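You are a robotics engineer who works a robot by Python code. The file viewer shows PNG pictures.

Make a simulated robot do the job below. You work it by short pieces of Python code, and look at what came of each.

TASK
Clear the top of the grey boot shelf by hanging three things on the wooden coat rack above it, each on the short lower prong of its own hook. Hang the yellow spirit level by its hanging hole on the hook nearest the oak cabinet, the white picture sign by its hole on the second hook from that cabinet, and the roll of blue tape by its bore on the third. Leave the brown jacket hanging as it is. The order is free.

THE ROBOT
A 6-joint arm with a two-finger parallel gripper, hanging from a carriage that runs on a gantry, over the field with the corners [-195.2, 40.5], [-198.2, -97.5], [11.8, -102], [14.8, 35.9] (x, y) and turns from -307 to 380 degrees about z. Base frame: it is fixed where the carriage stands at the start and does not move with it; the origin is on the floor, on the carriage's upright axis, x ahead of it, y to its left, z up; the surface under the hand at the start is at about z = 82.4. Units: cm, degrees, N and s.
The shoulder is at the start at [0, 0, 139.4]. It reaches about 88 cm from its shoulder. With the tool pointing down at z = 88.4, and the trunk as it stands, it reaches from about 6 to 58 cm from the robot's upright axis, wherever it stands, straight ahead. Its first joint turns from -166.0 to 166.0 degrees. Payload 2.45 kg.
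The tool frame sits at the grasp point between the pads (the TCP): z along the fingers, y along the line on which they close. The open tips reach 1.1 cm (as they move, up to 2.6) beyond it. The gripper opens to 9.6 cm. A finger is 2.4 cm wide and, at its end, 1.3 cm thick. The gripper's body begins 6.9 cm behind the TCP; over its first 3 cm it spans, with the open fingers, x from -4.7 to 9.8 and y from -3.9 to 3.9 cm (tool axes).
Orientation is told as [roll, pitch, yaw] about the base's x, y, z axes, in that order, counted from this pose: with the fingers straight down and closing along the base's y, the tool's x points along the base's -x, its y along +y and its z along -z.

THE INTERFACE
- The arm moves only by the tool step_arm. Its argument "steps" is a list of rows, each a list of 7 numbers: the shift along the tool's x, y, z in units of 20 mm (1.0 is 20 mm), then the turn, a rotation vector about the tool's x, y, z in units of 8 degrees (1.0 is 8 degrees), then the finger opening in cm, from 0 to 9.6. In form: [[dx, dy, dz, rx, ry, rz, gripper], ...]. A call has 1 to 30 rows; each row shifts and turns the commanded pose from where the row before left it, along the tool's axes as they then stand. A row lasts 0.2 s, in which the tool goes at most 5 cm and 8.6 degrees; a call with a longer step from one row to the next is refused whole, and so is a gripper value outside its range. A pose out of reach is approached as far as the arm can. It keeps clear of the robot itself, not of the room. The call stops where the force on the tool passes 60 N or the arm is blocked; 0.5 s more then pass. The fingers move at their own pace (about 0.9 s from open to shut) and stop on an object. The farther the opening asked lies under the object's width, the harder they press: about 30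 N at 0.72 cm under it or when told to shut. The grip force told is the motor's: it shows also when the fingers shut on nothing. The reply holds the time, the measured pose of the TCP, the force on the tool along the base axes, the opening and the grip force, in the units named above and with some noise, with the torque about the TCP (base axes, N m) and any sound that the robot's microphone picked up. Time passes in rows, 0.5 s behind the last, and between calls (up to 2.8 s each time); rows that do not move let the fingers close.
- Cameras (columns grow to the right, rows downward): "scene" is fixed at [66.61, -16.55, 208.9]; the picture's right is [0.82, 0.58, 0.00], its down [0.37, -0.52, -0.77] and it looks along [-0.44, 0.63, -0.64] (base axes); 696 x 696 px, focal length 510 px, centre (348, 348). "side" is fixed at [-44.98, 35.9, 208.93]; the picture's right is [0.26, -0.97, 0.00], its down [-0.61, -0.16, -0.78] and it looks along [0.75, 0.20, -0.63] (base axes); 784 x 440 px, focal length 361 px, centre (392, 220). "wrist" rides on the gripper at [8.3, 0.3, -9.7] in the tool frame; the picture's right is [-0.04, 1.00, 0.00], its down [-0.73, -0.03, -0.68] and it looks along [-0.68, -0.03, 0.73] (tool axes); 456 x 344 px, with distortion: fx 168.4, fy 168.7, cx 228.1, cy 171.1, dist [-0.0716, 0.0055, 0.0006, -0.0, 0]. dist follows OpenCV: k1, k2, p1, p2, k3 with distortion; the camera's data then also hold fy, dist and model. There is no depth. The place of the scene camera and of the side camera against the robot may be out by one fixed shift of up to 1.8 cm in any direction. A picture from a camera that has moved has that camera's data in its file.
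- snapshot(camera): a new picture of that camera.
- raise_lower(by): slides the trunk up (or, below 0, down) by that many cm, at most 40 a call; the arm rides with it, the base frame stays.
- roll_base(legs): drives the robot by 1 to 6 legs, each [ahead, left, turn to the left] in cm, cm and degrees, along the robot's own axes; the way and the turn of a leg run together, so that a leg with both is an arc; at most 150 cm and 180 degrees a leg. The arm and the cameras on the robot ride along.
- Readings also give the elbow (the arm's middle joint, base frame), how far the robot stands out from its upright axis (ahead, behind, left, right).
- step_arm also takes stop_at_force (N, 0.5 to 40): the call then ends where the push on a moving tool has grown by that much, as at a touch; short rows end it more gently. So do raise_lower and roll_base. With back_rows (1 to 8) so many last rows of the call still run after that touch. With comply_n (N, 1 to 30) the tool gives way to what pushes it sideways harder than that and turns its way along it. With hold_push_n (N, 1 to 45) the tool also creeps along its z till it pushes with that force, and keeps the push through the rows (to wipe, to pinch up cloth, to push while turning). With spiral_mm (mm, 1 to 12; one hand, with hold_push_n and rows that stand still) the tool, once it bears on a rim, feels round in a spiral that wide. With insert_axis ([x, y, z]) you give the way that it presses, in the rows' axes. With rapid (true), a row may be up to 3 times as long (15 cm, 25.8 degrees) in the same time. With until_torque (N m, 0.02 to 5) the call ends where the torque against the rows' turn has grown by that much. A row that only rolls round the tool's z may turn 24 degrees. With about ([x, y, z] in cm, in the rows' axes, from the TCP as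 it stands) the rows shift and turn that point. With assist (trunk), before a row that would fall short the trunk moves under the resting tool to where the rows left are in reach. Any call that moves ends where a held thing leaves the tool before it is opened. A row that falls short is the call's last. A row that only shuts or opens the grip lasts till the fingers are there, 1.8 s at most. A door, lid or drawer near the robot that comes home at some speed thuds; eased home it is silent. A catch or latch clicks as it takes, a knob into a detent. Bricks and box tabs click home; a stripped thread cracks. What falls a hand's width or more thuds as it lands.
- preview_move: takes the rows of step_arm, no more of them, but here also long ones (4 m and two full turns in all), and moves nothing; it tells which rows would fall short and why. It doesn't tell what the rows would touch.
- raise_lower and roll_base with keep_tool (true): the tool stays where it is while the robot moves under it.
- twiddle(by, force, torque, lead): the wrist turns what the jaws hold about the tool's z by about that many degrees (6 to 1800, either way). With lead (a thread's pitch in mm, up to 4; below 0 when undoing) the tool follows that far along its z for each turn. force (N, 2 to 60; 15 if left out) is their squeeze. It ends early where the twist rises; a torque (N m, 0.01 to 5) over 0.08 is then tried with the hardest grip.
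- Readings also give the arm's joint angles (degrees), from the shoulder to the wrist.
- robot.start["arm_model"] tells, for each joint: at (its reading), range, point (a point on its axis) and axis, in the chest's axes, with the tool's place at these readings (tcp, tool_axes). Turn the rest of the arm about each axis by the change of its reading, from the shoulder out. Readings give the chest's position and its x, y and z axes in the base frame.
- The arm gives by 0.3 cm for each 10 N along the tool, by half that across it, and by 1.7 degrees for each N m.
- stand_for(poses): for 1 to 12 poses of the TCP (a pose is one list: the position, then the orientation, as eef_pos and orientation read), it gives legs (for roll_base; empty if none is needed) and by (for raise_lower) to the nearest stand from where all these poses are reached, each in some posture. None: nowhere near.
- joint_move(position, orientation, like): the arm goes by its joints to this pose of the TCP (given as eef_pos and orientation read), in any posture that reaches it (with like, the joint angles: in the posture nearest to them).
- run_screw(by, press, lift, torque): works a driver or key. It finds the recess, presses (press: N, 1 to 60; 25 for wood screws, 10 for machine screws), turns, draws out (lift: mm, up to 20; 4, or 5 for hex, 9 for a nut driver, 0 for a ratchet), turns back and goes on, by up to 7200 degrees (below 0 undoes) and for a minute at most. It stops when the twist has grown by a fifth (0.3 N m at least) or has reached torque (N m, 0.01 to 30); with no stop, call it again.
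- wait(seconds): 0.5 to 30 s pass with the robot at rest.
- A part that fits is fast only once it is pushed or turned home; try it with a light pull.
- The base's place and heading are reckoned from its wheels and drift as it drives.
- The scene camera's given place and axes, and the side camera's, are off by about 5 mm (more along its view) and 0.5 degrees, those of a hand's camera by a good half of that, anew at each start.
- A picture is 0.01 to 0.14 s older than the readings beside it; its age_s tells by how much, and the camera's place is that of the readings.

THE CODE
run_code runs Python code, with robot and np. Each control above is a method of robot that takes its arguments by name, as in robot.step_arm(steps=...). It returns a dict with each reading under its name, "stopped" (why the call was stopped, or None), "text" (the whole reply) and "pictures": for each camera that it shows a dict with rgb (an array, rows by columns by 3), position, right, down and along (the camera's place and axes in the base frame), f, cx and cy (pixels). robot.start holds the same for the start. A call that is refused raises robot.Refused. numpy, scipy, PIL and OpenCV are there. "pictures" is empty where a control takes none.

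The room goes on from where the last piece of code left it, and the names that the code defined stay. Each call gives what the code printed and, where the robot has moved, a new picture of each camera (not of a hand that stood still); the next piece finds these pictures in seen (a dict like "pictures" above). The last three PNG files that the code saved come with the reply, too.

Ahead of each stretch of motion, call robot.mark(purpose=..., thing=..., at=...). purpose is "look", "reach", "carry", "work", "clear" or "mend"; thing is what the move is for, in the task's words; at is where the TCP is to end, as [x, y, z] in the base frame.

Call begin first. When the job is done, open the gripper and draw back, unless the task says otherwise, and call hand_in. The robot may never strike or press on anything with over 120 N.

Request:
begin()

```text
The code runs in /workdir/runs/start0.
t: 0.0
eef_pos: [9.99, 51.94, 99.97]
orientation: [0.0, 0.0, 0.0]
force: [0.9, 0.2, 0.9]
torque: [-0.02, 0.01, 0.0]
gripper_width: 9.61
grasp_force: 0.0
joint angles: [-79.1, 35.9, 0.0, 78.7, 0.0, -114.6, 79.1]
elbow: [4.55, 22.91, 112.88]
trunk travel left (down, up): [-58.7, 1.5]
robot x, y, heading: [0.05, -0.01, -0.0]
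stands out: [31.6, 9.4, 58.9, 9.4]
chest position: [0.01, -0.03, 139.41]
chest axes: [[1.0, 0.0, 0.0], [0.0, 1.0, 0.0], [0.0, 0.0, 1.0]]
at 0 s; pictures: scene, wrist, side
```

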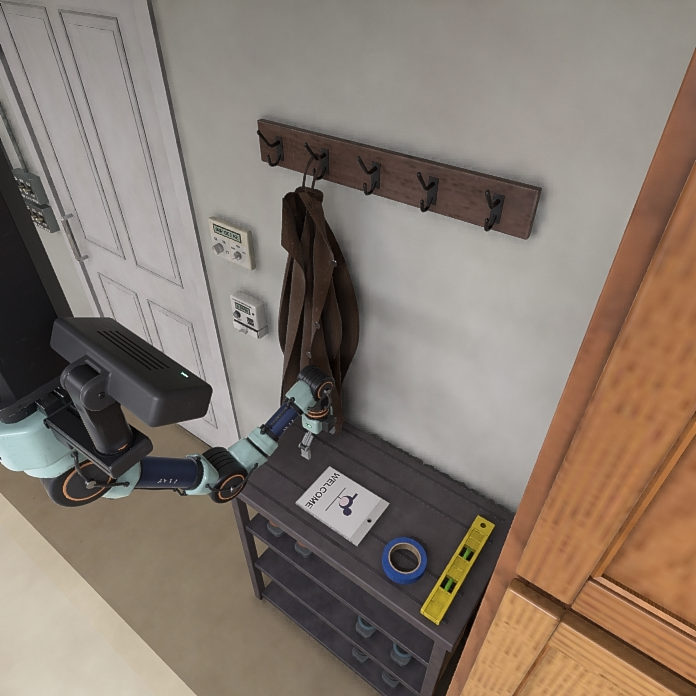

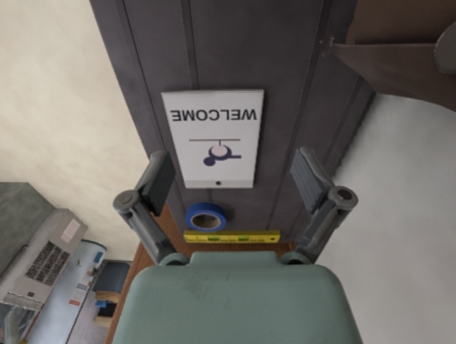

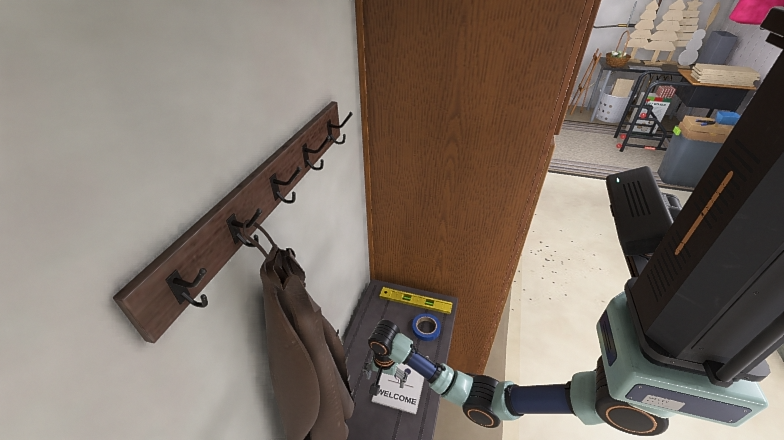

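```python
import numpy as np, cv2, json
from PIL import Image
S=robot.start
for k,v in S.items():
    if k!='pictures': print(k,v)
for n,p in S['pictures'].items():
    print(n,{k:v for k,v in p.items() if k!='rgb'},p['rgb'].shape)
def crop(p,x0,y0,x1,y1,s,name,grid=True):
    im=p['rgb'] if isinstance(p,dict) else p
    c=cv2.resize(np.ascontiguousarray(im[y0:y1,x0:x1]),None,fx=s,fy=s,interpolation=cv2.INTER_CUBIC)
    if grid:
        st=10 if (x1-x0)<200 else 20
        for x in range((x0//st+1)*st,x1,st):
            X=int((x-x0+.5)*s); cv2.line(c,(X,0),(X,6),(255,255,0),1); cv2.putText(c,str(x),(X-10,16),0,0.33,(255,255,0),1)
        for y in range((y0//st+1)*st,y1,st):
            Y=int((y-y0+.5)*s); cv2.line(c,(0,Y),(6,Y),(255,255,0),1); cv2.putText(c,str(y),(7,Y+4),0,0.33,(255,255,0),1)
    Image.fromarray(c).save(name)
P0=S['pictures']
crop(P0['scene'],280,440,520,640,4,'a.png')
crop(P0['scene'],340,130,550,250,5,'b.png')
crop(P0['side'],250,90,370,220,7,'c.png')
```

```text
stopped None
text t: 0.0
eef_pos: [9.99, 51.94, 99.97]
orientation: [0.0, 0.0, 0.0]
force: [0.9, 0.2, 0.9]
torque: [-0.02, 0.01, 0.0]
gripper_width: 9.61
grasp_force: 0.0
joint angles: [-79.1, 35.9, 0.0, 78.7, 0.0, -114.6, 79.1]
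elbow: [4.55, 22.91, 112.88]
trunk travel left (down, up): [-58.7, 1.5]
robot x, y, heading: [0.05, -0.01, -0.0]
stands out: [31.6, 9.4, 58.9, 9.4]
chest position: [0.01, -0.03, 139.41]
chest axes: [[1.0, 0.0, 0.0], [0.0, 1.0, 0.0], [0.0, 0.0, 1.0]]
t 0.0
eef_pos [9.99, 51.94, 99.97]
orientation [0.0, 0.0, 0.0]
force [0.9, 0.2, 0.9]
torque [-0.02, 0.01, 0.0]
gripper_width 9.61
grasp_force 0.0
joint angles [-79.1, 35.9, 0.0, 78.7, 0.0, -114.6, 79.1]
elbow [4.55, 22.91, 112.88]
trunk travel left (down, up) [-58.7, 1.5]
robot x, y, heading [0.05, -0.01, -0.0]
stands out [31.6, 9.4, 58.9, 9.4]
chest position [0.01, -0.03, 139.41]
chest axes [[1.0, 0.0, 0.0], [0.0, 1.0, 0.0], [0.0, 0.0, 1.0]]
arm_model {'at': [-79.11, 35.89, 0.0, 78.74, 0.0, -114.62, 79.11], 'range': [[-164.0, 164.0], [-66.0, 124.0], [0.0, 0.0], [2.0, 147.0], [-164.0, 164.0], [-115.0, 55.0], [-172.0, 172.0]], 'point': [[0.0, 0.0, 10.09], [0.0, 0.0, 0.0], [1.18, 6.11, -8.6], [4.48, 23.28, -26.54], [6.44, 33.46, -25.8], [9.99, 51.91, -17.19], [9.99, 51.91, -24.19]], 'axis': [[0.0, 0.0, -1.0], [0.982, -0.1889, 0.0], [0.0, 0.0, 0.0], [0.982, -0.1889, 0.0], [0.1718, 0.8927, 0.4167], [0.982, -0.189, 0.0], [0.0001, 0.0001, -1.0]], 'slides': [False, False, False, False, False, False, False], 'tcp': [9.99, 51.91, -39.35], 'tool_axes': [[-1.0, 0.0001, -0.0001], [0.0001, 1.0, 0.0001], [0.0001, 0.0001, -1.0]]}
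scene {'position': array([ 66.61, -16.55, 208.9 ]), 'right': array([0.8171, 0.5765, 0.    ]), 'down': array([ 0.3699, -0.5243, -0.767 ]), 'along': array([-0.4421,  0.6267, -0.6416]), 'f': 510.1, 'cx': 348.0, 'cy': 348.0, 'age_s': 0.049} (696, 696, 3)
wrist {'position': array([  1.78,  52.19, 109.72]), 'right': array([0.0402, 0.9992, 0.0016]), 'down': array([ 0.7333, -0.0306,  0.6791]), 'along': array([ 0.6787, -0.0261, -0.734 ]), 'f': 168.4, 'cx': 228.1, 'cy': 171.1, 'fy': 168.7, 'dist': array([-0.0716,  0.0055,  0.0006, -0.    ,  0.    ]), 'model': 'radial', 'age_s': 0.042} (344, 456, 3)
side {'position': array([-44.98,  35.9 , 208.93]), 'right': array([ 0.2559, -0.9667,  0.    ]), 'down': array([-0.6068, -0.1606, -0.7785]), 'along': array([ 0.7525,  0.1992, -0.6277]), 'f': 360.6, 'cx': 392.0, 'cy': 220.0, 'age_s': 0.053} (440, 784, 3)
at 0 s; pictures: a.png, b.png, c.png
```

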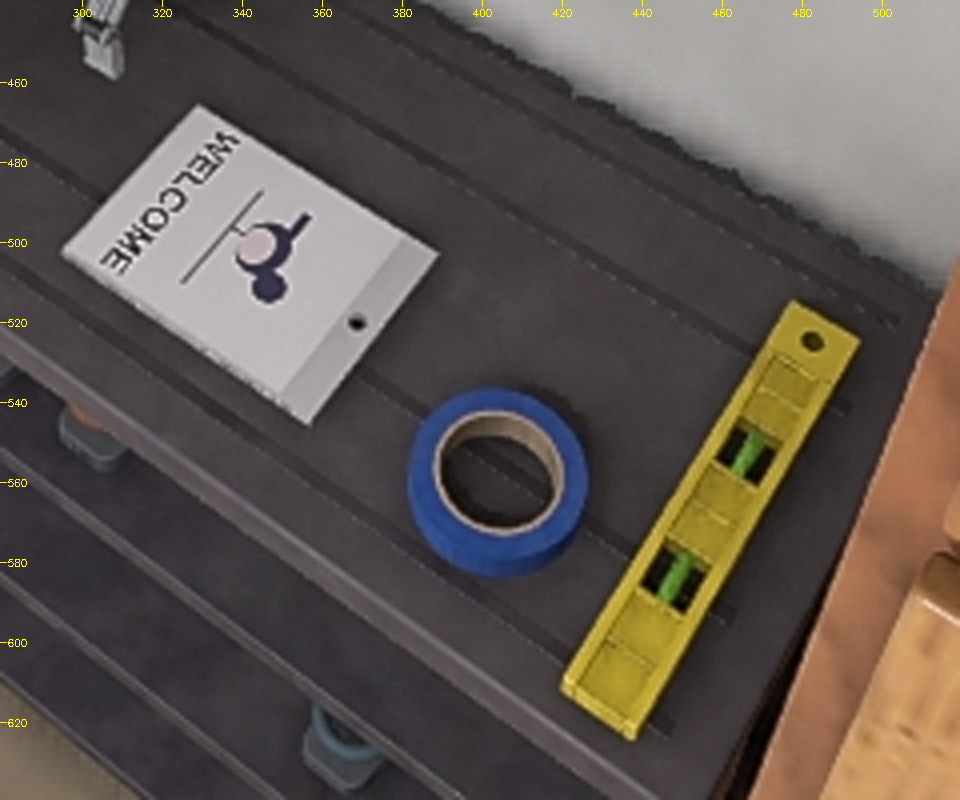

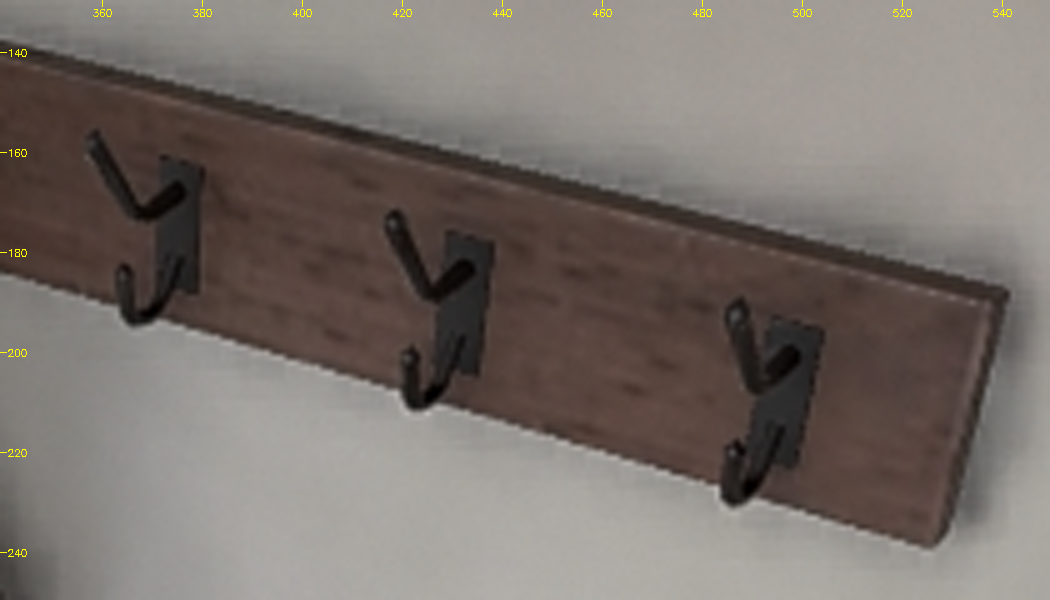

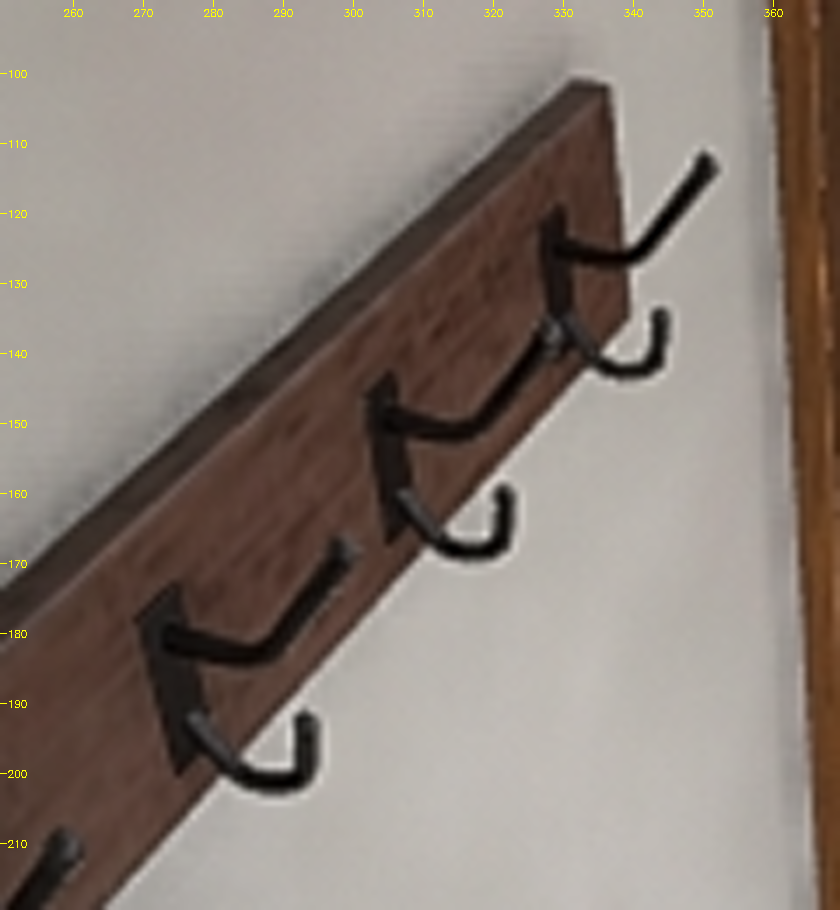

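```python
def snap(cam,n=6):
    ps=[robot.snapshot(camera=cam)['pictures'][cam] for _ in range(n)]
    p=dict(ps[-1]); p['rgb']=np.clip(np.mean([q['rgb'].astype(float) for q in ps],0)+.5,0,255).astype(np.uint8)
    for k in ['position','right','down','along']: p[k]=np.mean([q[k] for q in ps],0)
    return p
A={c:snap(c) for c in ['scene','side','wrist']}
crop(A['side'],360,270,470,420,7,'a.png')
crop(A['wrist'],140,75,300,260,5,'b.png')
crop(A['side'],150,200,290,320,7,'c.png')
```

```text
at 0 s; pictures: a.png, b.png, c.png
```

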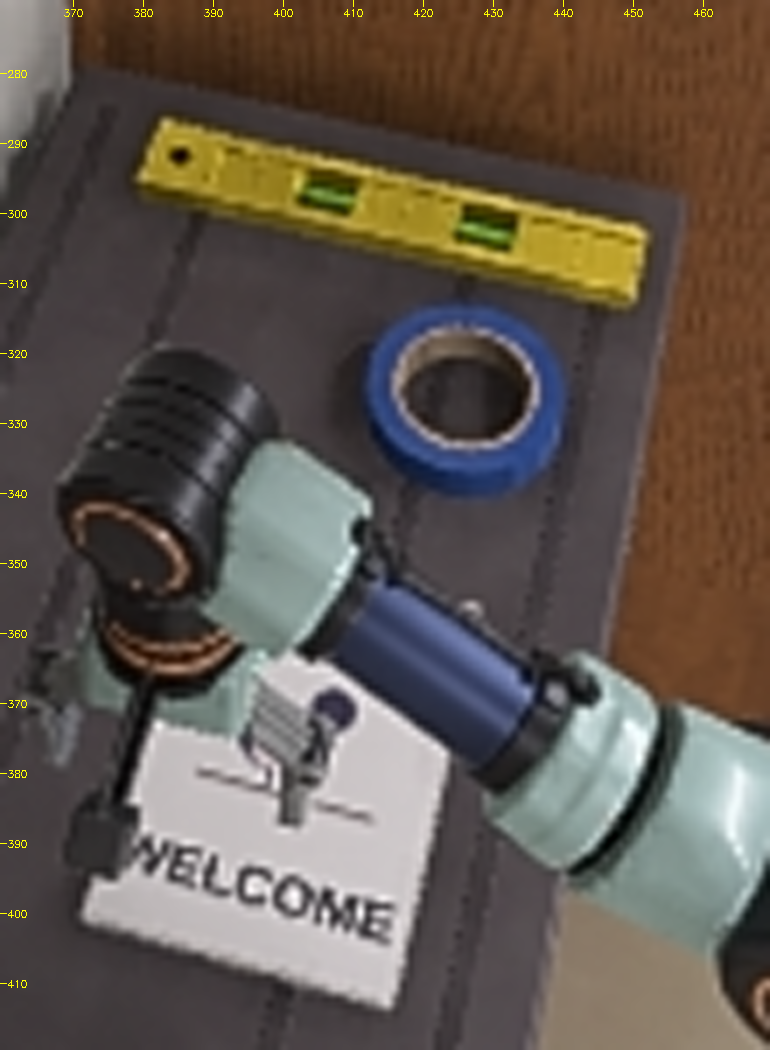

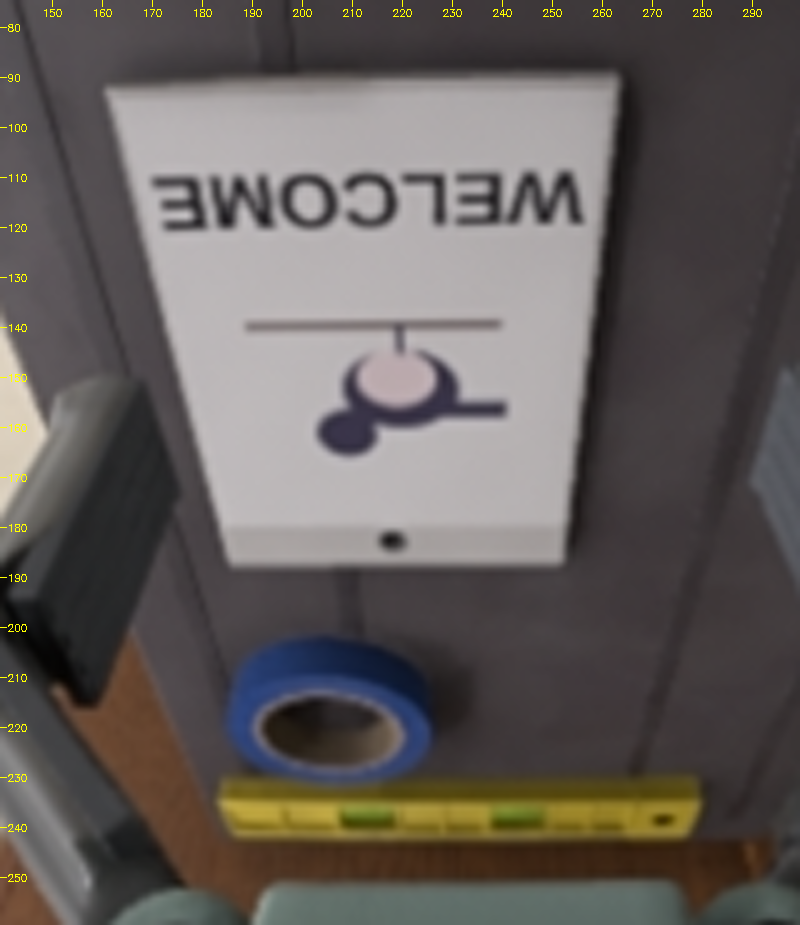

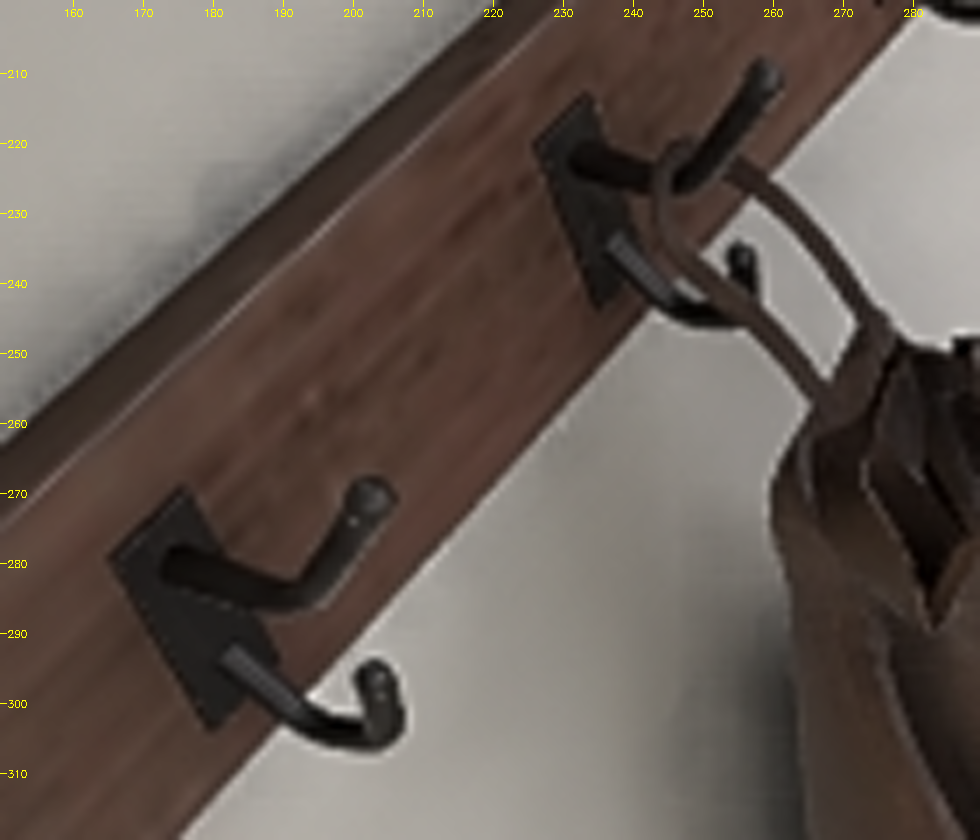

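```python
np.set_printoptions(precision=2,suppress=True,linewidth=160)
def ray(p,u,v):
    if 'dist' in p:
        K=np.array([[p['f'],0,p['cx']],[0,p['fy'],p['cy']],[0,0,1]])
        x,y=cv2.undistortPointsIter(np.array([[[u,v]]],float),K,np.array(p['dist']),None,None,(3,100,1e-9))[0,0]
    else: x=(u-p['cx'])/p['f'];y=(v-p['cy'])/p['f']
    d=x*p['right']+y*p['down']+p['along']; return np.array(p['position'],float),d/np.linalg.norm(d)
def proj(p,X):
    X=np.atleast_2d(X)-p['position']; z=X@p['along']; x=X@p['right']/z; y=X@p['down']/z
    if 'dist' in p:
        k1,k2,p1,p2,k3=p['dist']; r2=x*x+y*y; f=1+k1*r2+k2*r2*r2+k3*r2**3
        x,y=x*f+2*p1*x*y+p2*(r2+2*x*x), y*f+p1*(r2+2*y*y)+2*p2*x*y
        return np.c_[p['cx']+p['f']*x,p['cy']+p['fy']*y]
    return np.c_[p['cx']+p['f']*x,p['cy']+p['f']*y]
def tri(*obs):
    M=np.zeros((3,3));b=np.zeros(3);rs=[ray(p,*uv) for p,uv in obs]
    for o,d in rs: Q=np.eye(3)-np.outer(d,d);M+=Q;b+=Q@o
    X=np.linalg.solve(M,b); return X,np.array([np.linalg.norm(np.cross(X-o,d)) for o,d in rs])
def onz(p,uv,z):
    o,d=ray(p,*uv); return o+d*(z-o[2])/d[2]
def c2(x0,y0,s): return lambda X,Y:(x0+X/s-.5,y0+Y/s-.5)
sc=c2(340,130,5); sd=c2(250,90,7)
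pts={'tip1':(sc(735,448),sd(660,316)),'tip2':(sc(409,355),sd(504,491)),'tip3':(sc(124,271),sd(305,720)),
'up1':(sc(737,310),sd(708,162)),'up2':(sc(393,221),sd(552,331)),'up3':(sc(94,141),sd(346,550)),
'cornerTF':(sc(994,305),sd(610,88)),'cornerBF':(sc(934,547),sd(630,318)),
'root1':(sc(779,428),sd(565,318)),'root2':(sc(460,341),sd(403,496)),'root3':(sc(179,260),sd(195,717))}
for k,(a,b) in pts.items(): print(k,*tri((A['scene'],a),(A['side'],b)))
sc2=c2(280,440,4); sd2=c2(360,270,7); w2=c2(140,75,5)
pts2={'lhole':(sc2(812,341),sd2(180,155),w2(663,819)),'lc1':(sc2(860,340),sd2(163,117),w2(694,838)),'lc2':(sc2(634,735),sd2(648,227),w2(232,838)),
'shole':(sc2(357,323),None,w2(392,541)),'s1':(sc2(199,104),sd2(82,915),w2(620,76)),'s2':(sc2(62,249),sd2(395,1005),w2(105,90)),'s3':(sc2(439,254),None,w2(565,565)),'s4':(sc2(310,423),None,w2(230,566)),
'tape':(sc2(499,472),sd2(465,386),w2(329,731))}
for k,(a,b,w) in pts2.items():
    if b: print(k,'sc-sd',*tri((A['scene'],a),(A['side'],b)))
    print(k,'sc-wr',*tri((A['scene'],a),(A['wrist'],w)))
crop(A['scene'],245,110,395,205,7,'a.png')
crop(A['scene'],405,160,515,240,10,'b.png')
crop(A['scene'],280,380,350,470,10,'c.png')
```

```text
tip1 [ 36.86  70.59 166.57] [0.26 0.26]
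tip2 [ 22.95  70.85 166.61] [0.3 0.3]
tip3 [  9.07  71.17 166.6 ] [0.21 0.21]
up1 [ 36.84  68.18 172.79] [0.31 0.31]
up2 [ 22.94  68.41 172.75] [0.27 0.27]
up3 [  9.06  68.78 172.73] [0.2 0.2]
cornerTF [ 43.8   74.78 172.34] [0.26 0.26]
cornerBF [ 43.79  74.87 162.76] [0.26 0.26]
root1 [ 37.06  74.58 165.9 ] [0.28 0.28]
root2 [ 23.18  74.8  165.79] [0.24 0.24]
root3 [  9.33  75.07 165.85] [0.2 0.2]
lhole sc-sd [53.37 64.75 85.91] [0.34 0.34]
lhole sc-wr [53.26 64.18 85.88] [0.18 0.18]
lc1 sc-sd [55.96 66.59 86.02] [0.34 0.34]
lc1 sc-wr [55.84 66.36 85.9 ] [0.06 0.06]
lc2 sc-sd [55.3  35.8  85.84] [0.41 0.41]
lc2 sc-wr [55.22 35.89 85.41] [0.32 0.32]
shole sc-wr [27.65 48.78 85.06] [0.27 0.27]
s1 sc-sd [ 7.98 57.09 84.83] [0.14 0.14]
s1 sc-wr [ 8.75 56.37 86.34] [0.31 0.31]
s2 sc-sd [ 7.68 41.6  85.04] [0.14 0.14]
s2 sc-wr [ 8.36 41.87 85.26] [0.79 0.79]
s3 sc-wr [29.36 56.29 85.26] [0.16 0.16]
s4 sc-wr [29.15 41.29 84.78] [0.43 0.43]
tape sc-sd [41.07 44.53 86.39] [0.25 0.25]
tape sc-wr [40.98 44.52 86.17] [0.13 0.13]
at 0 s; pictures: a.png, b.png, c.png
```

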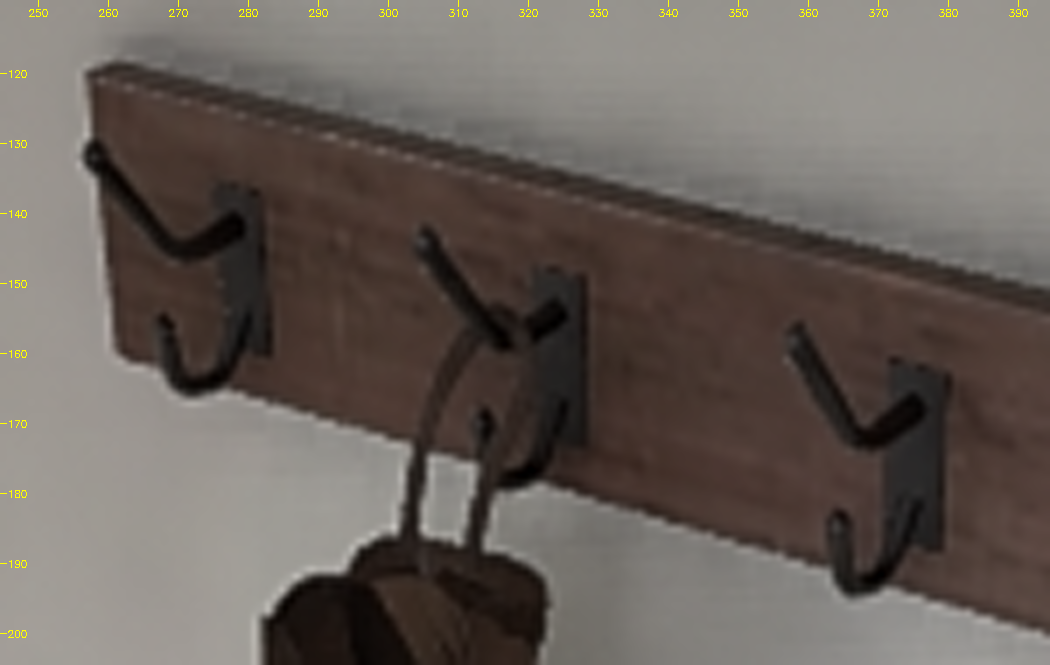

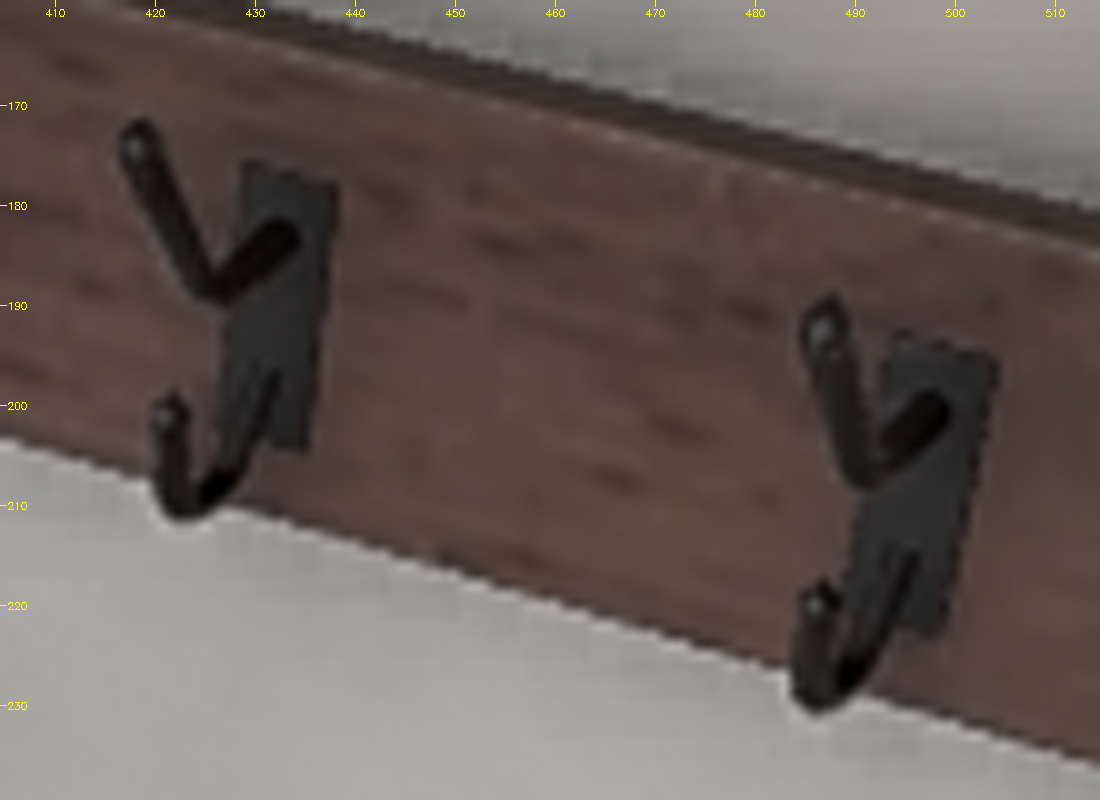

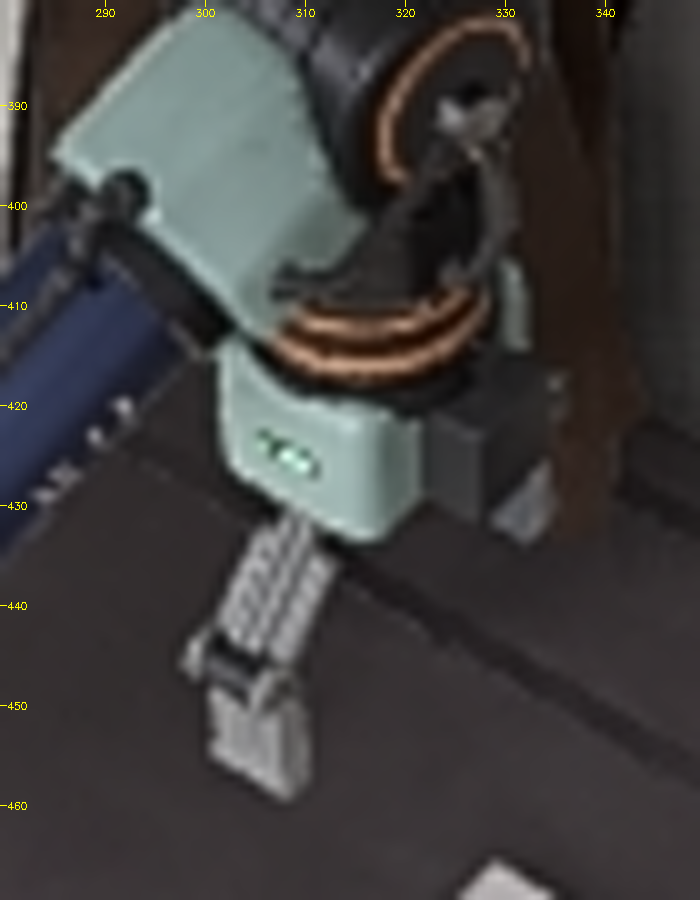

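```python
def gam(p,g=0.6): return (255*(p['rgb']/255.)**g).astype(np.uint8)
crop(gam(A['scene']),210,380,540,680,3,'a.png')
crop(gam(A['side']),250,230,490,440,4,'b.png')
crop(gam(A['scene'],.8),285,455,400,555,9,'c.png')
```

```text
at 0 s; pictures: a.png, b.png, c.png
```

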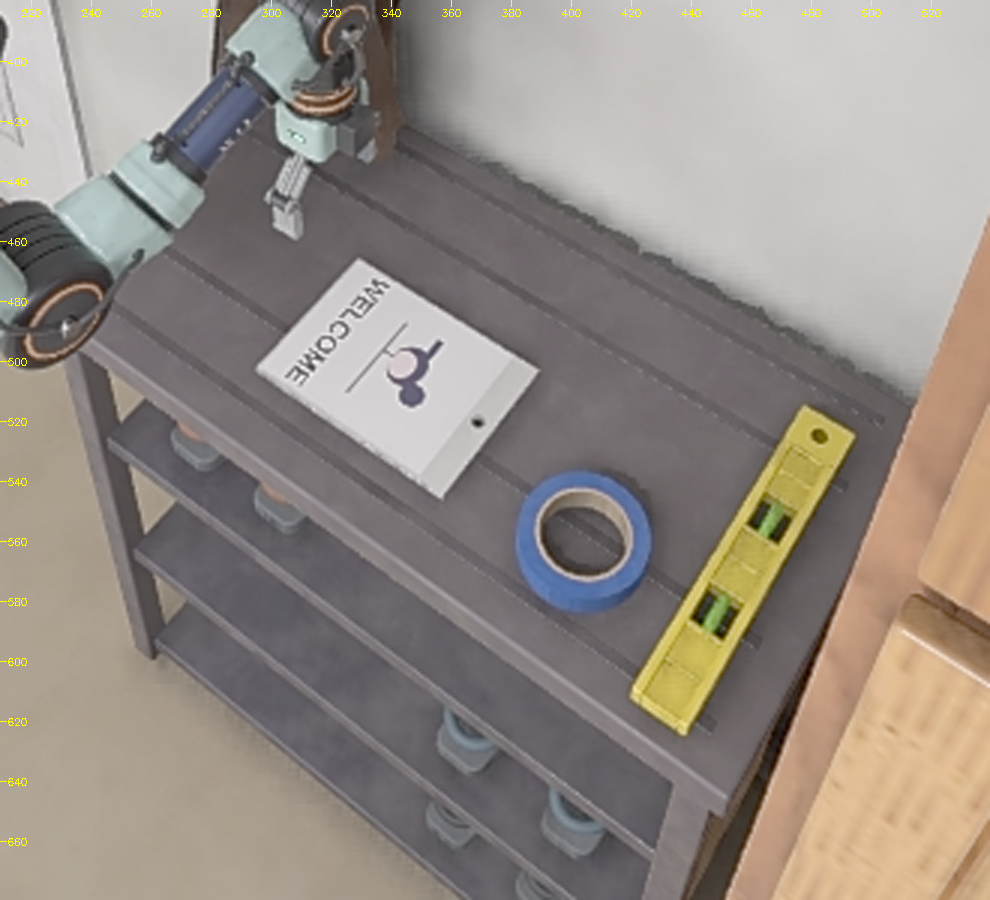

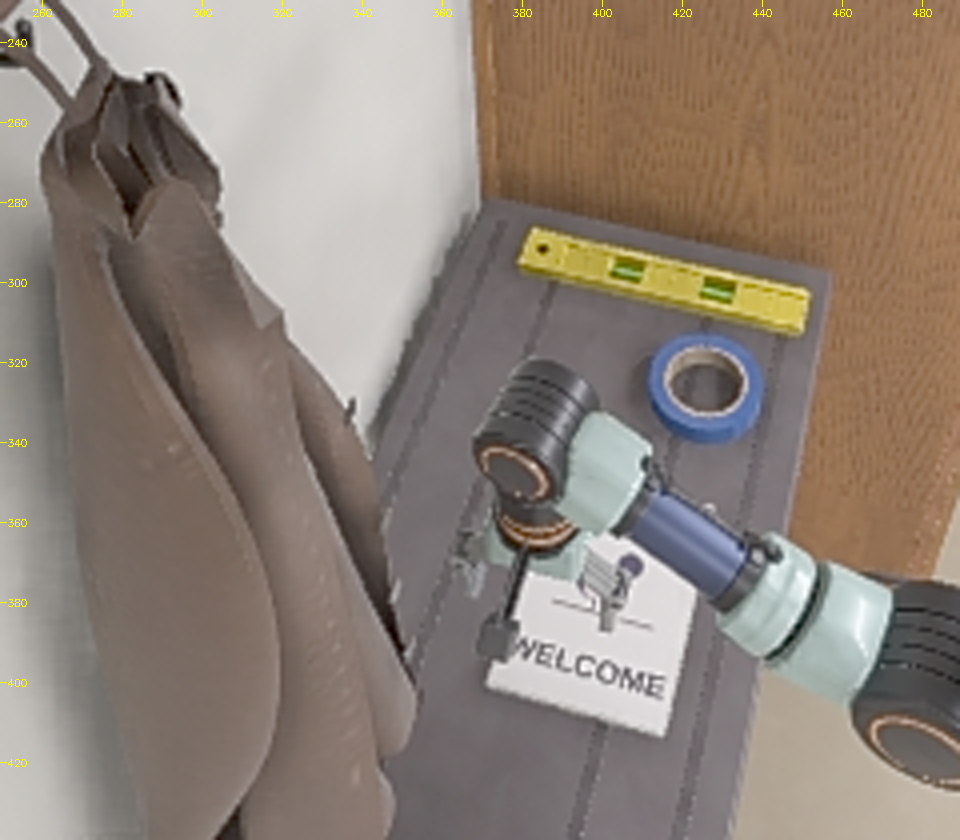

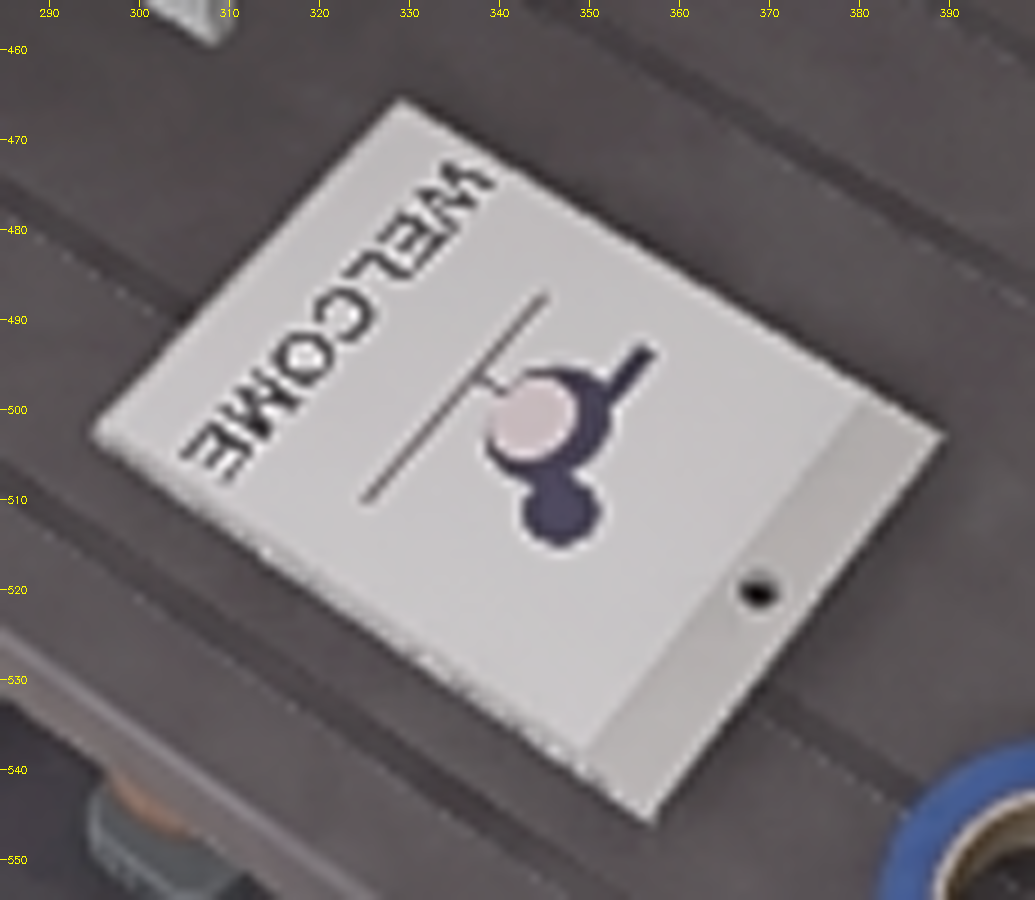

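```python
s3=c2(210,380,3); d4=c2(250,230,4); s9=c2(285,455,9)
print('shelf FR',*tri((A['scene'],s3(727,797)),(A['side'],d4(832,272))))
for zz in (82.4,84):
    print(zz,'front edge scene',onz(A['scene'],s3(727,797),zz),onz(A['scene'],s3(100,337),zz),'left',onz(A['scene'],s3(140,268),zz))
    print(zz,'front edge side',onz(A['side'],d4(832,272),zz),onz(A['side'],d4(733,830),zz),'back',onz(A['side'],d4(483,198),zz))
for k in ['s1','s2','s3','s4','shole']: print(k,onz(A['wrist'],pts2[k][2],83.4))
for k in ['lhole','lc1','lc2','tape']: print(k,onz(A['wrist'],pts2[k][2],84.8))
print('line ends',tri((A['scene'],s9(546,294)),(A['side'],sd2(198,772))),onz(A['wrist'],w2(502,323),83.4))
print('line ends',tri((A['scene'],s9(362,502)),(A['side'],sd2(373,819))),onz(A['wrist'],w2(245,327),83.4))
crop(gam(A['wrist']),0,0,456,344,2.5,'a.png')
# finger tip corners vs cameras
from scipy.spatial.transform import Rotation as Rot, Slerp
R0=np.diag([-1.,1,-1])
def Rof(o): return Rot.from_euler('xyz',o,degrees=True).as_matrix()@R0
def oof(R): return Rot.from_matrix(R@R0.T).as_euler('xyz',degrees=True)
p=np.array(S['eef_pos'])
for c in ['scene','side']:
    for q in [(-1.2,-4.8,1.1),(1.2,-4.8,1.1),(-1.2,-6.1,1.1),(1.2,-6.1,1.1),(0,5.4,1.1),(8.3,.3,-9.7)]:
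        print(c,q,proj(A[c],p+R0@np.array(q)))
crop(gam(A['side']),355,345,425,405,14,'b.png')
crop(gam(A['scene']),410,505,505,630,8,'c.png')
```

```text
shelf FR [59.8  33.97 84.14] [0.25 0.25]
82.4 front edge scene [59.6  34.43 82.4 ] [-8.04 36.54 82.4 ] left [-10.46  44.71  82.4 ]
82.4 front edge side [61.43 34.16 82.4 ] [ 3.07 35.13 82.4 ] back [61.89 74.65 82.4 ]
84 front edge scene [59.69 33.78 84.  ] [-7.1  35.86 84.  ] left [-9.48 43.94 84.  ]
84 front edge side [60.08 34.19 84.  ] [ 2.46 35.14 84.  ] back [60.54 74.16 84.  ]
s1 [ 9.81 57.2  83.4 ]
s2 [ 9.48 41.66 83.4 ]
s3 [31.58 56.76 83.4 ]
s4 [31.01 41.02 83.4 ]
shole [29.61 48.79 83.4 ]
lhole [55.35 64.51 84.8 ]
lc1 [58.42 67.08 84.8 ]
lc2 [56.94 35.69 84.8 ]
tape [43.39 44.18 84.8 ]
line ends (array([16.25, 53.58, 84.9 ]), array([0.1, 0.1])) [18.31 53.71 83.4 ]
line ends (array([16.06, 44.38, 84.95]), array([0.25, 0.25])) [18.06 44.33 83.4 ]
scene (-1.2, -4.8, 1.1) [[315.63 463.24]]
scene (1.2, -4.8, 1.1) [[308.54 459.01]]
scene (-1.2, -6.1, 1.1) [[312.59 466.53]]
scene (1.2, -6.1, 1.1) [[305.47 462.25]]
scene (0, 5.4, 1.1) [[334.82 436.8 ]]
scene (8.3, 0.3, -9.7) [[297.59 408.35]]
side (-1.2, -4.8, 1.1) [[403.14 378.07]]
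side (1.2, -4.8, 1.1) [[401.34 385.32]]
side (-1.2, -6.1, 1.1) [[407.16 379.09]]
side (1.2, -6.1, 1.1) [[405.42 386.38]]
side (0, 5.4, 1.1) [[371.07 373.65]]
side (8.3, 0.3, -9.7) [[378.2  385.94]]
at 0 s; pictures: a.png, b.png, c.png
```

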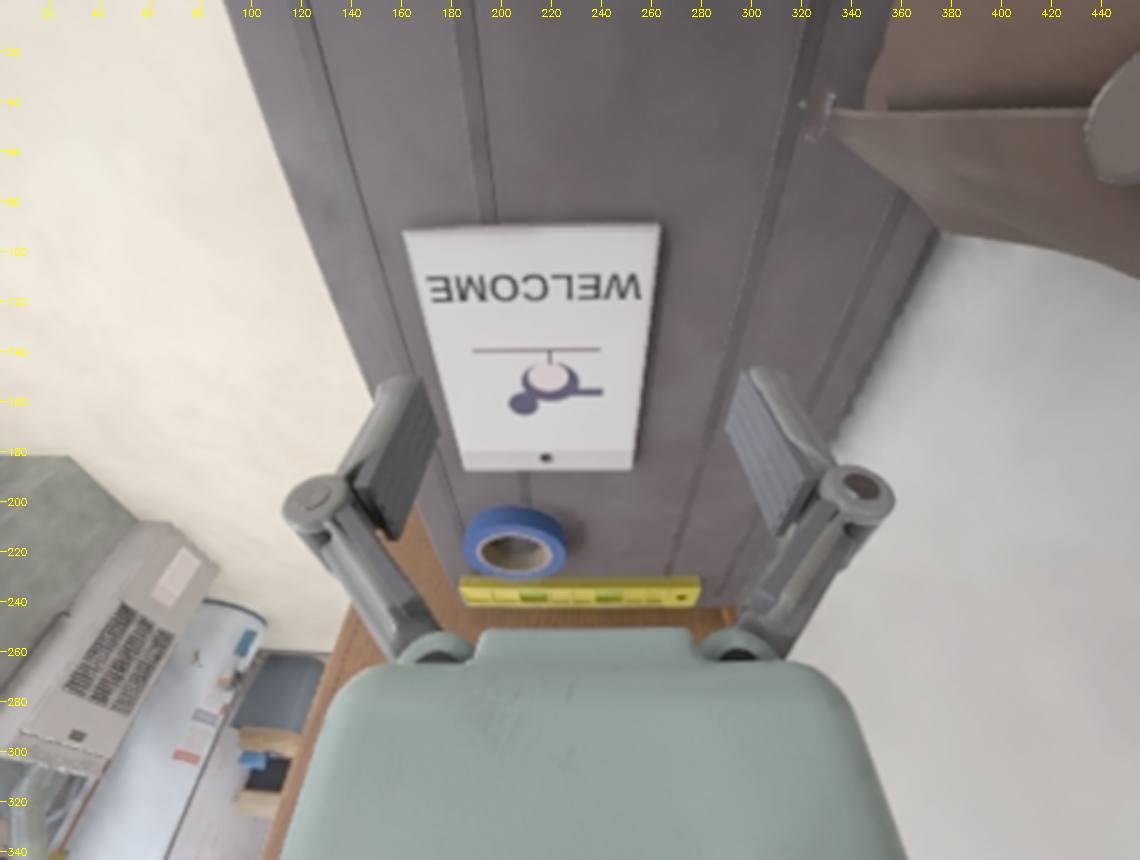

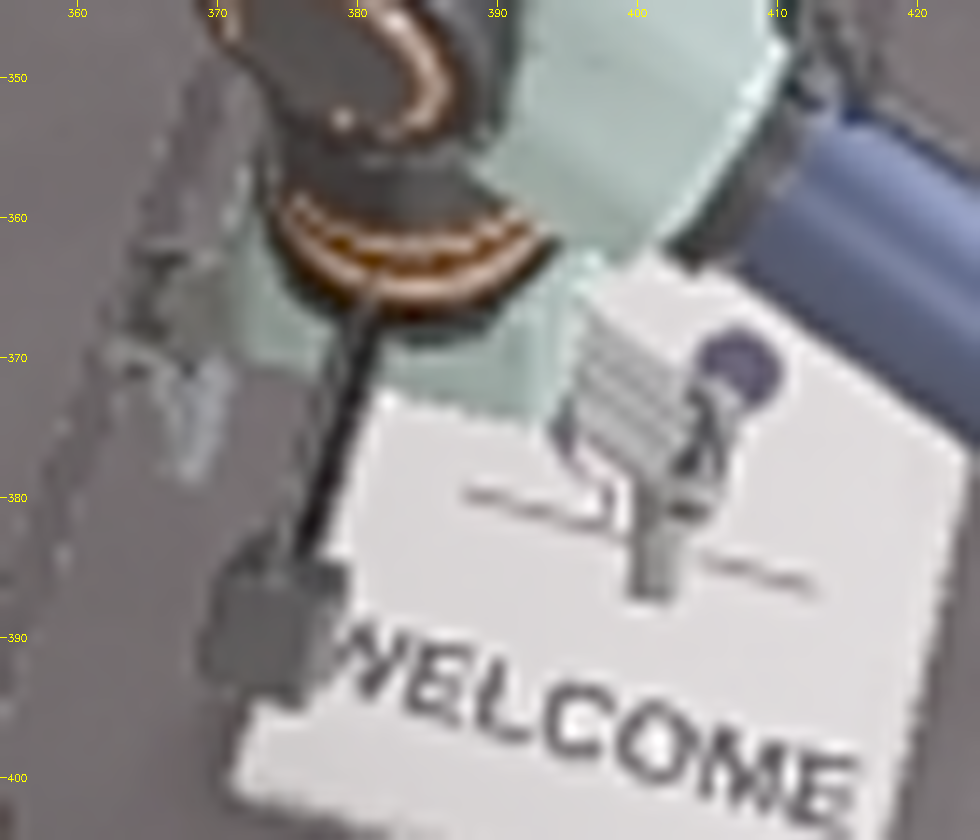

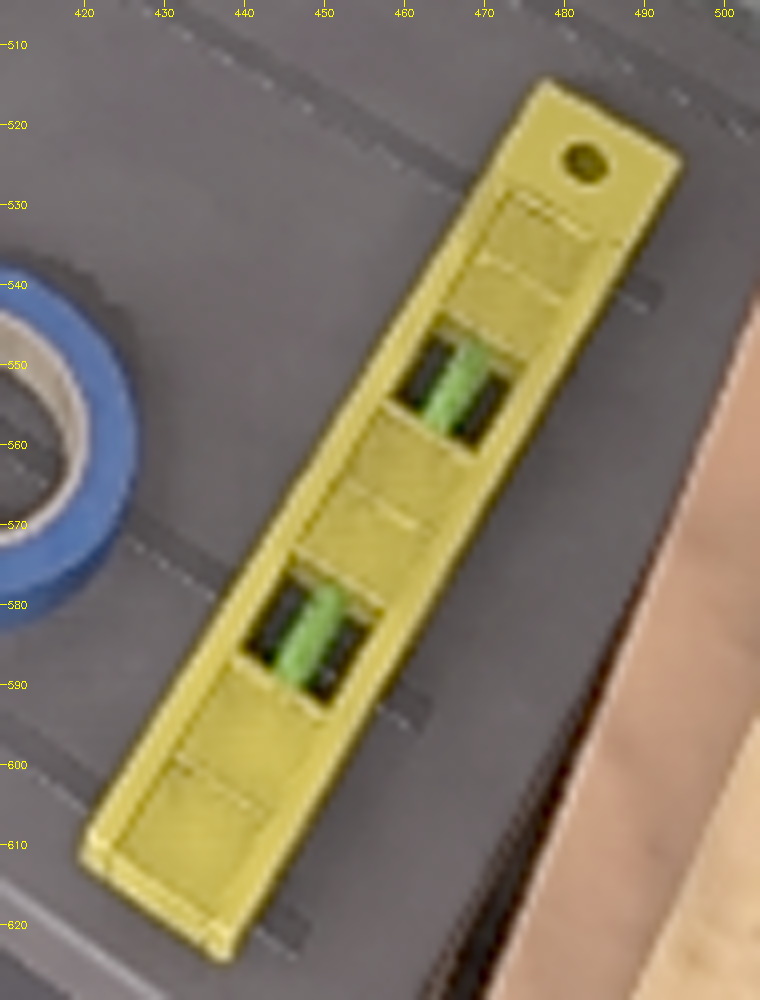

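```python
from scipy.optimize import least_squares
def adj(p,x):
    q=dict(p); R=Rot.from_rotvec(np.radians(x[3:6])).as_matrix()
    q['position']=p['position']+x[:3]
    for k in ['right','down','along']: q[k]=R@p[k]
    return q
s7=c2(245,110,7); d7=c2(150,200,7); s10=c2(405,160,10); s8=c2(410,505,8); sg=c2(280,380,10); dg=c2(355,345,14)
OBS={}
for k,(a,b) in pts.items():
    if not k.startswith('root'): OBS[k]=[('scene',a),('side',b)]
OBS['tip5']=[('scene',s7(164,322)),('side',d7(375,679))]
OBS['up5']=[('scene',s7(95,155)),('side',d7(369,499))]
OBS['up4']=[('scene',s7(426,240)),('side',d7(763,78))]
OBS['tip4']=[('scene',s7(484,420)),('side',d7(741,256))]
OBS['lhole']=[('scene',s8(585,162)),('side',sd2(180,155)),('wrist',w2(663,819))]
OBS['lc1']=[('scene',s8(684,160)),('side',sd2(163,117)),('wrist',w2(694,838))]
OBS['lc2']=[('scene',s8(232,950)),('side',sd2(650,226)),('wrist',w2(232,838))]
OBS['tape']=[('scene',sc2(499,472)),('side',sd2(465,386)),('wrist',w2(329,731))]
OBS['shole']=[('scene',s9(759,589)),('wrist',w2(392,543))]
OBS['e1']=[('scene',s9(546,294)),('side',dg(463,494)),('wrist',w2(502,323))]
OBS['e2']=[('scene',s9(362,502)),('side',dg(818,585)),('wrist',w2(245,327))]
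OBS['head']=[('scene',s9(561,510)),('side',dg(737,371)),('wrist',w2(347,432))]
OBS['s3']=[('scene',s9(947,435)),('wrist',w2(565,565))]
OBS['s1']=[('scene',s9(401,96)),('wrist',w2(621,88))]
OBS['shelfFR']=[('scene',s3(727,797)),('side',d4(832,272))]
OBS['f1']=[('scene',sg(291,799))]; OBS['f2']=[('scene',sg(209,752)),('side',dg(668,603))]
KNOWN={'f1':(p+R0@np.array([-1.2,-5.8,1.1]),[.2,.3,.2]),'f2':(p+R0@np.array([1.2,-5.8,1.1]),[.2,.3,.2]),'shelfFR':(np.array([61,34,82.4]),[10,10,.15])}
CAM=dict(A)
def BA(OBS,KNOWN,verbose=True):
    names=list(OBS)
    X0=np.array([KNOWN[k][0] if k in KNOWN else tri(*[(CAM[c],uv) for c,uv in OBS[k]])[0] for k in names])
    def cams(x):
        out={'scene':adj(A['scene'],x[0:6]+np.r_[x[18:21],0,0,0]),'side':adj(A['side'],x[6:12]+np.r_[x[18:21],0,0,0])}
        for c in CAM:
            if c.startswith('w'): out[c]=wadj(CAM[c],x[12:18])
        return out
    def res(x):
        C=cams(x); X=x[21:].reshape(-1,3); r=[x[0:6]/.4,x[6:12]/.4,x[12:18]/.2,x[18:21]/1.2]
        for k,Xk in zip(names,X):
            for c,uv in OBS[k]: r.append((proj(C[c],Xk)[0]-uv)/.35)
            if k in KNOWN: r.append((Xk-KNOWN[k][0])/KNOWN[k][1])
        return np.concatenate(r)
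    s=least_squares(res,np.r_[np.zeros(21),X0.ravel()],loss='soft_l1',f_scale=2)
    C=cams(s.x); X=dict(zip(names,s.x[21:].reshape(-1,3)))
    if verbose:
        print(s.x[:21])
        for k in names: print(k,X[k],[np.round(proj(C[c],X[k])[0]-uv,1).tolist() for c,uv in OBS[k]])
    return s.x[:21],C,X
def wadj(p,x):
    M=np.c_[p['right'],p['down'],p['along']]
    return adj(p,np.r_[M@x[:3],M@x[3:]])
cal,C,X=BA(OBS,KNOWN)
```

```text
[ 0.11 -0.06  0.22  0.07 -0.31 -0.15  0.02 -0.02 -0.28  0.31  0.11 -0.27 -0.06 -0.21  0.05  0.12 -0.02 -0.1   1.32 -0.71 -0.47]
tip1 [ 38.62  69.97 165.96] [[-0.0, 0.1], [-0.0, -0.1]]
tip2 [ 24.69  70.28 165.95] [[0.1, -0.2], [0.1, 0.3]]
tip3 [ 10.78  70.68 165.91] [[0.0, -0.1], [0.0, 0.1]]
up1 [ 38.59  67.5  172.18] [[0.1, -0.1], [0.1, 0.1]]
up2 [ 24.67  67.8  172.12] [[0.1, -0.1], [0.1, 0.2]]
up3 [ 10.77  68.23 172.07] [[0.0, -0.0], [0.0, 0.0]]
cornerTF [ 45.59  74.08 171.8 ] [[-0.0, 0.1], [-0.1, -0.2]]
cornerBF [ 45.6   74.26 162.17] [[-0.1, 0.1], [-0.1, -0.2]]
tip5 [-17.19  71.43 165.73] [[-0.3, 0.5], [-0.2, -0.3]]
up5 [-17.21  69.15 171.84] [[0.0, -0.1], [0.0, 0.0]]
up4 [ -3.25  68.76 171.94] [[0.0, -0.0], [0.0, 0.0]]
tip4 [ -3.14  71.11 165.71] [[0.0, -0.0], [0.0, 0.0]]
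lhole [55.44 64.64 84.39] [[-0.0, 0.1], [0.2, 0.1], [0.3, 0.1]]
lc1 [58.14 66.73 84.45] [[0.2, -0.3], [-0.3, -0.0], [-0.9, -0.1]]
lc2 [57.34 35.47 84.25] [[0.1, -0.1], [0.1, 0.0], [-0.0, -0.1]]
tape [42.92 44.31 84.78] [[-0.3, 0.2], [0.1, 0.0], [0.4, 0.2]]
shole [29.36 48.76 83.36] [[-0.1, 0.1], [0.1, 0.0]]
e1 [18.01 53.62 83.31] [[-0.1, 0.1], [-0.2, -0.4], [-0.1, -0.1]]
e2 [17.79 44.29 83.34] [[0.2, -0.1], [0.0, 0.1], [-0.1, -0.0]]
head [22.87 47.49 83.33] [[-0.3, 0.1], [0.1, -0.1], [0.2, 0.0]]
s3 [31.22 56.67 83.3 ] [[0.0, -0.0], [-0.0, -0.0]]
s1 [ 9.81 57.07 83.67] [[0.3, -0.2], [-0.1, -0.1]]
shelfFR [61.82 33.73 82.39] [[-0.1, 0.1], [-0.2, -0.2]]
f1 [11.29 46.29 98.86] [[-0.1, -0.0]]
f2 [ 8.77 46.16 99.11] [[0.4, 0.0], [0.1, 0.4]]
at 0 s; pictures: none, as the robot has not moved
```

```python
wa=np.radians(-1.3)
ex=np.array([np.cos(wa),np.sin(wa),0]); ey=np.array([-np.sin(wa),np.cos(wa),0]); ez=np.array([0,0,1.])
def rect(p,O,a,b,ra,rb,s=40,grid=True,g=0.6):
    aa=np.arange(ra[0],ra[1],1/s); bb=np.arange(rb[1],rb[0],-1/s)
    G=O+aa[None,:,None]*a+bb[:,None,None]*b
    uv=proj(p,G.reshape(-1,3)).reshape(len(bb),len(aa),2).astype(np.float32)
    im=cv2.remap(gam(p,g),uv[...,0],uv[...,1],cv2.INTER_CUBIC)
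    if grid:
        for i in range(int(np.ceil(ra[0])),int(ra[1])+1):
            for j in range(int(np.ceil(rb[0])),int(rb[1])+1):
                cv2.circle(im,(int(round((i-ra[0])*s)),int(round((rb[1]-j)*s))),2 if (i==0 and j==0) else 1,(255,0,0) if (i==0 or j==0) else (0,255,255),-1)
    return im
ims=[rect(C['side'],X[k],ey,ez,(-3.5,6),(-4,7.5)) for k in ['tip1','tip2','tip3']]
ims2=[rect(C['side'],X['tip5'],ey,ez,(-3.5,6),(-4,7.5))]+[rect(C['scene'],X[k],ey,ez,(-3.5,6),(-4,7.5)) for k in ['tip5','tip3']]
Image.fromarray(np.vstack([np.hstack(ims),np.hstack(ims2)])).save('a.png')
ims=[rect(C[c],X[k],ex,ey,(-3.5,3.5),(-3.5,3.5),50,g=1) for k in ['lhole','shole'] for c in ['scene','side','wrist']]
Image.fromarray(np.vstack([np.hstack(ims[:3]),np.hstack(ims[3:])])).save('b.png')
ims=[rect(C[c],X['tape'],ex,ey,(-7,7),(-7,7),35,g=.8) for c in ['scene','side']]
Image.fromarray(np.hstack(ims)).save('c.png')
```

```text
at 0 s; pictures: a.png, b.png, c.png
```

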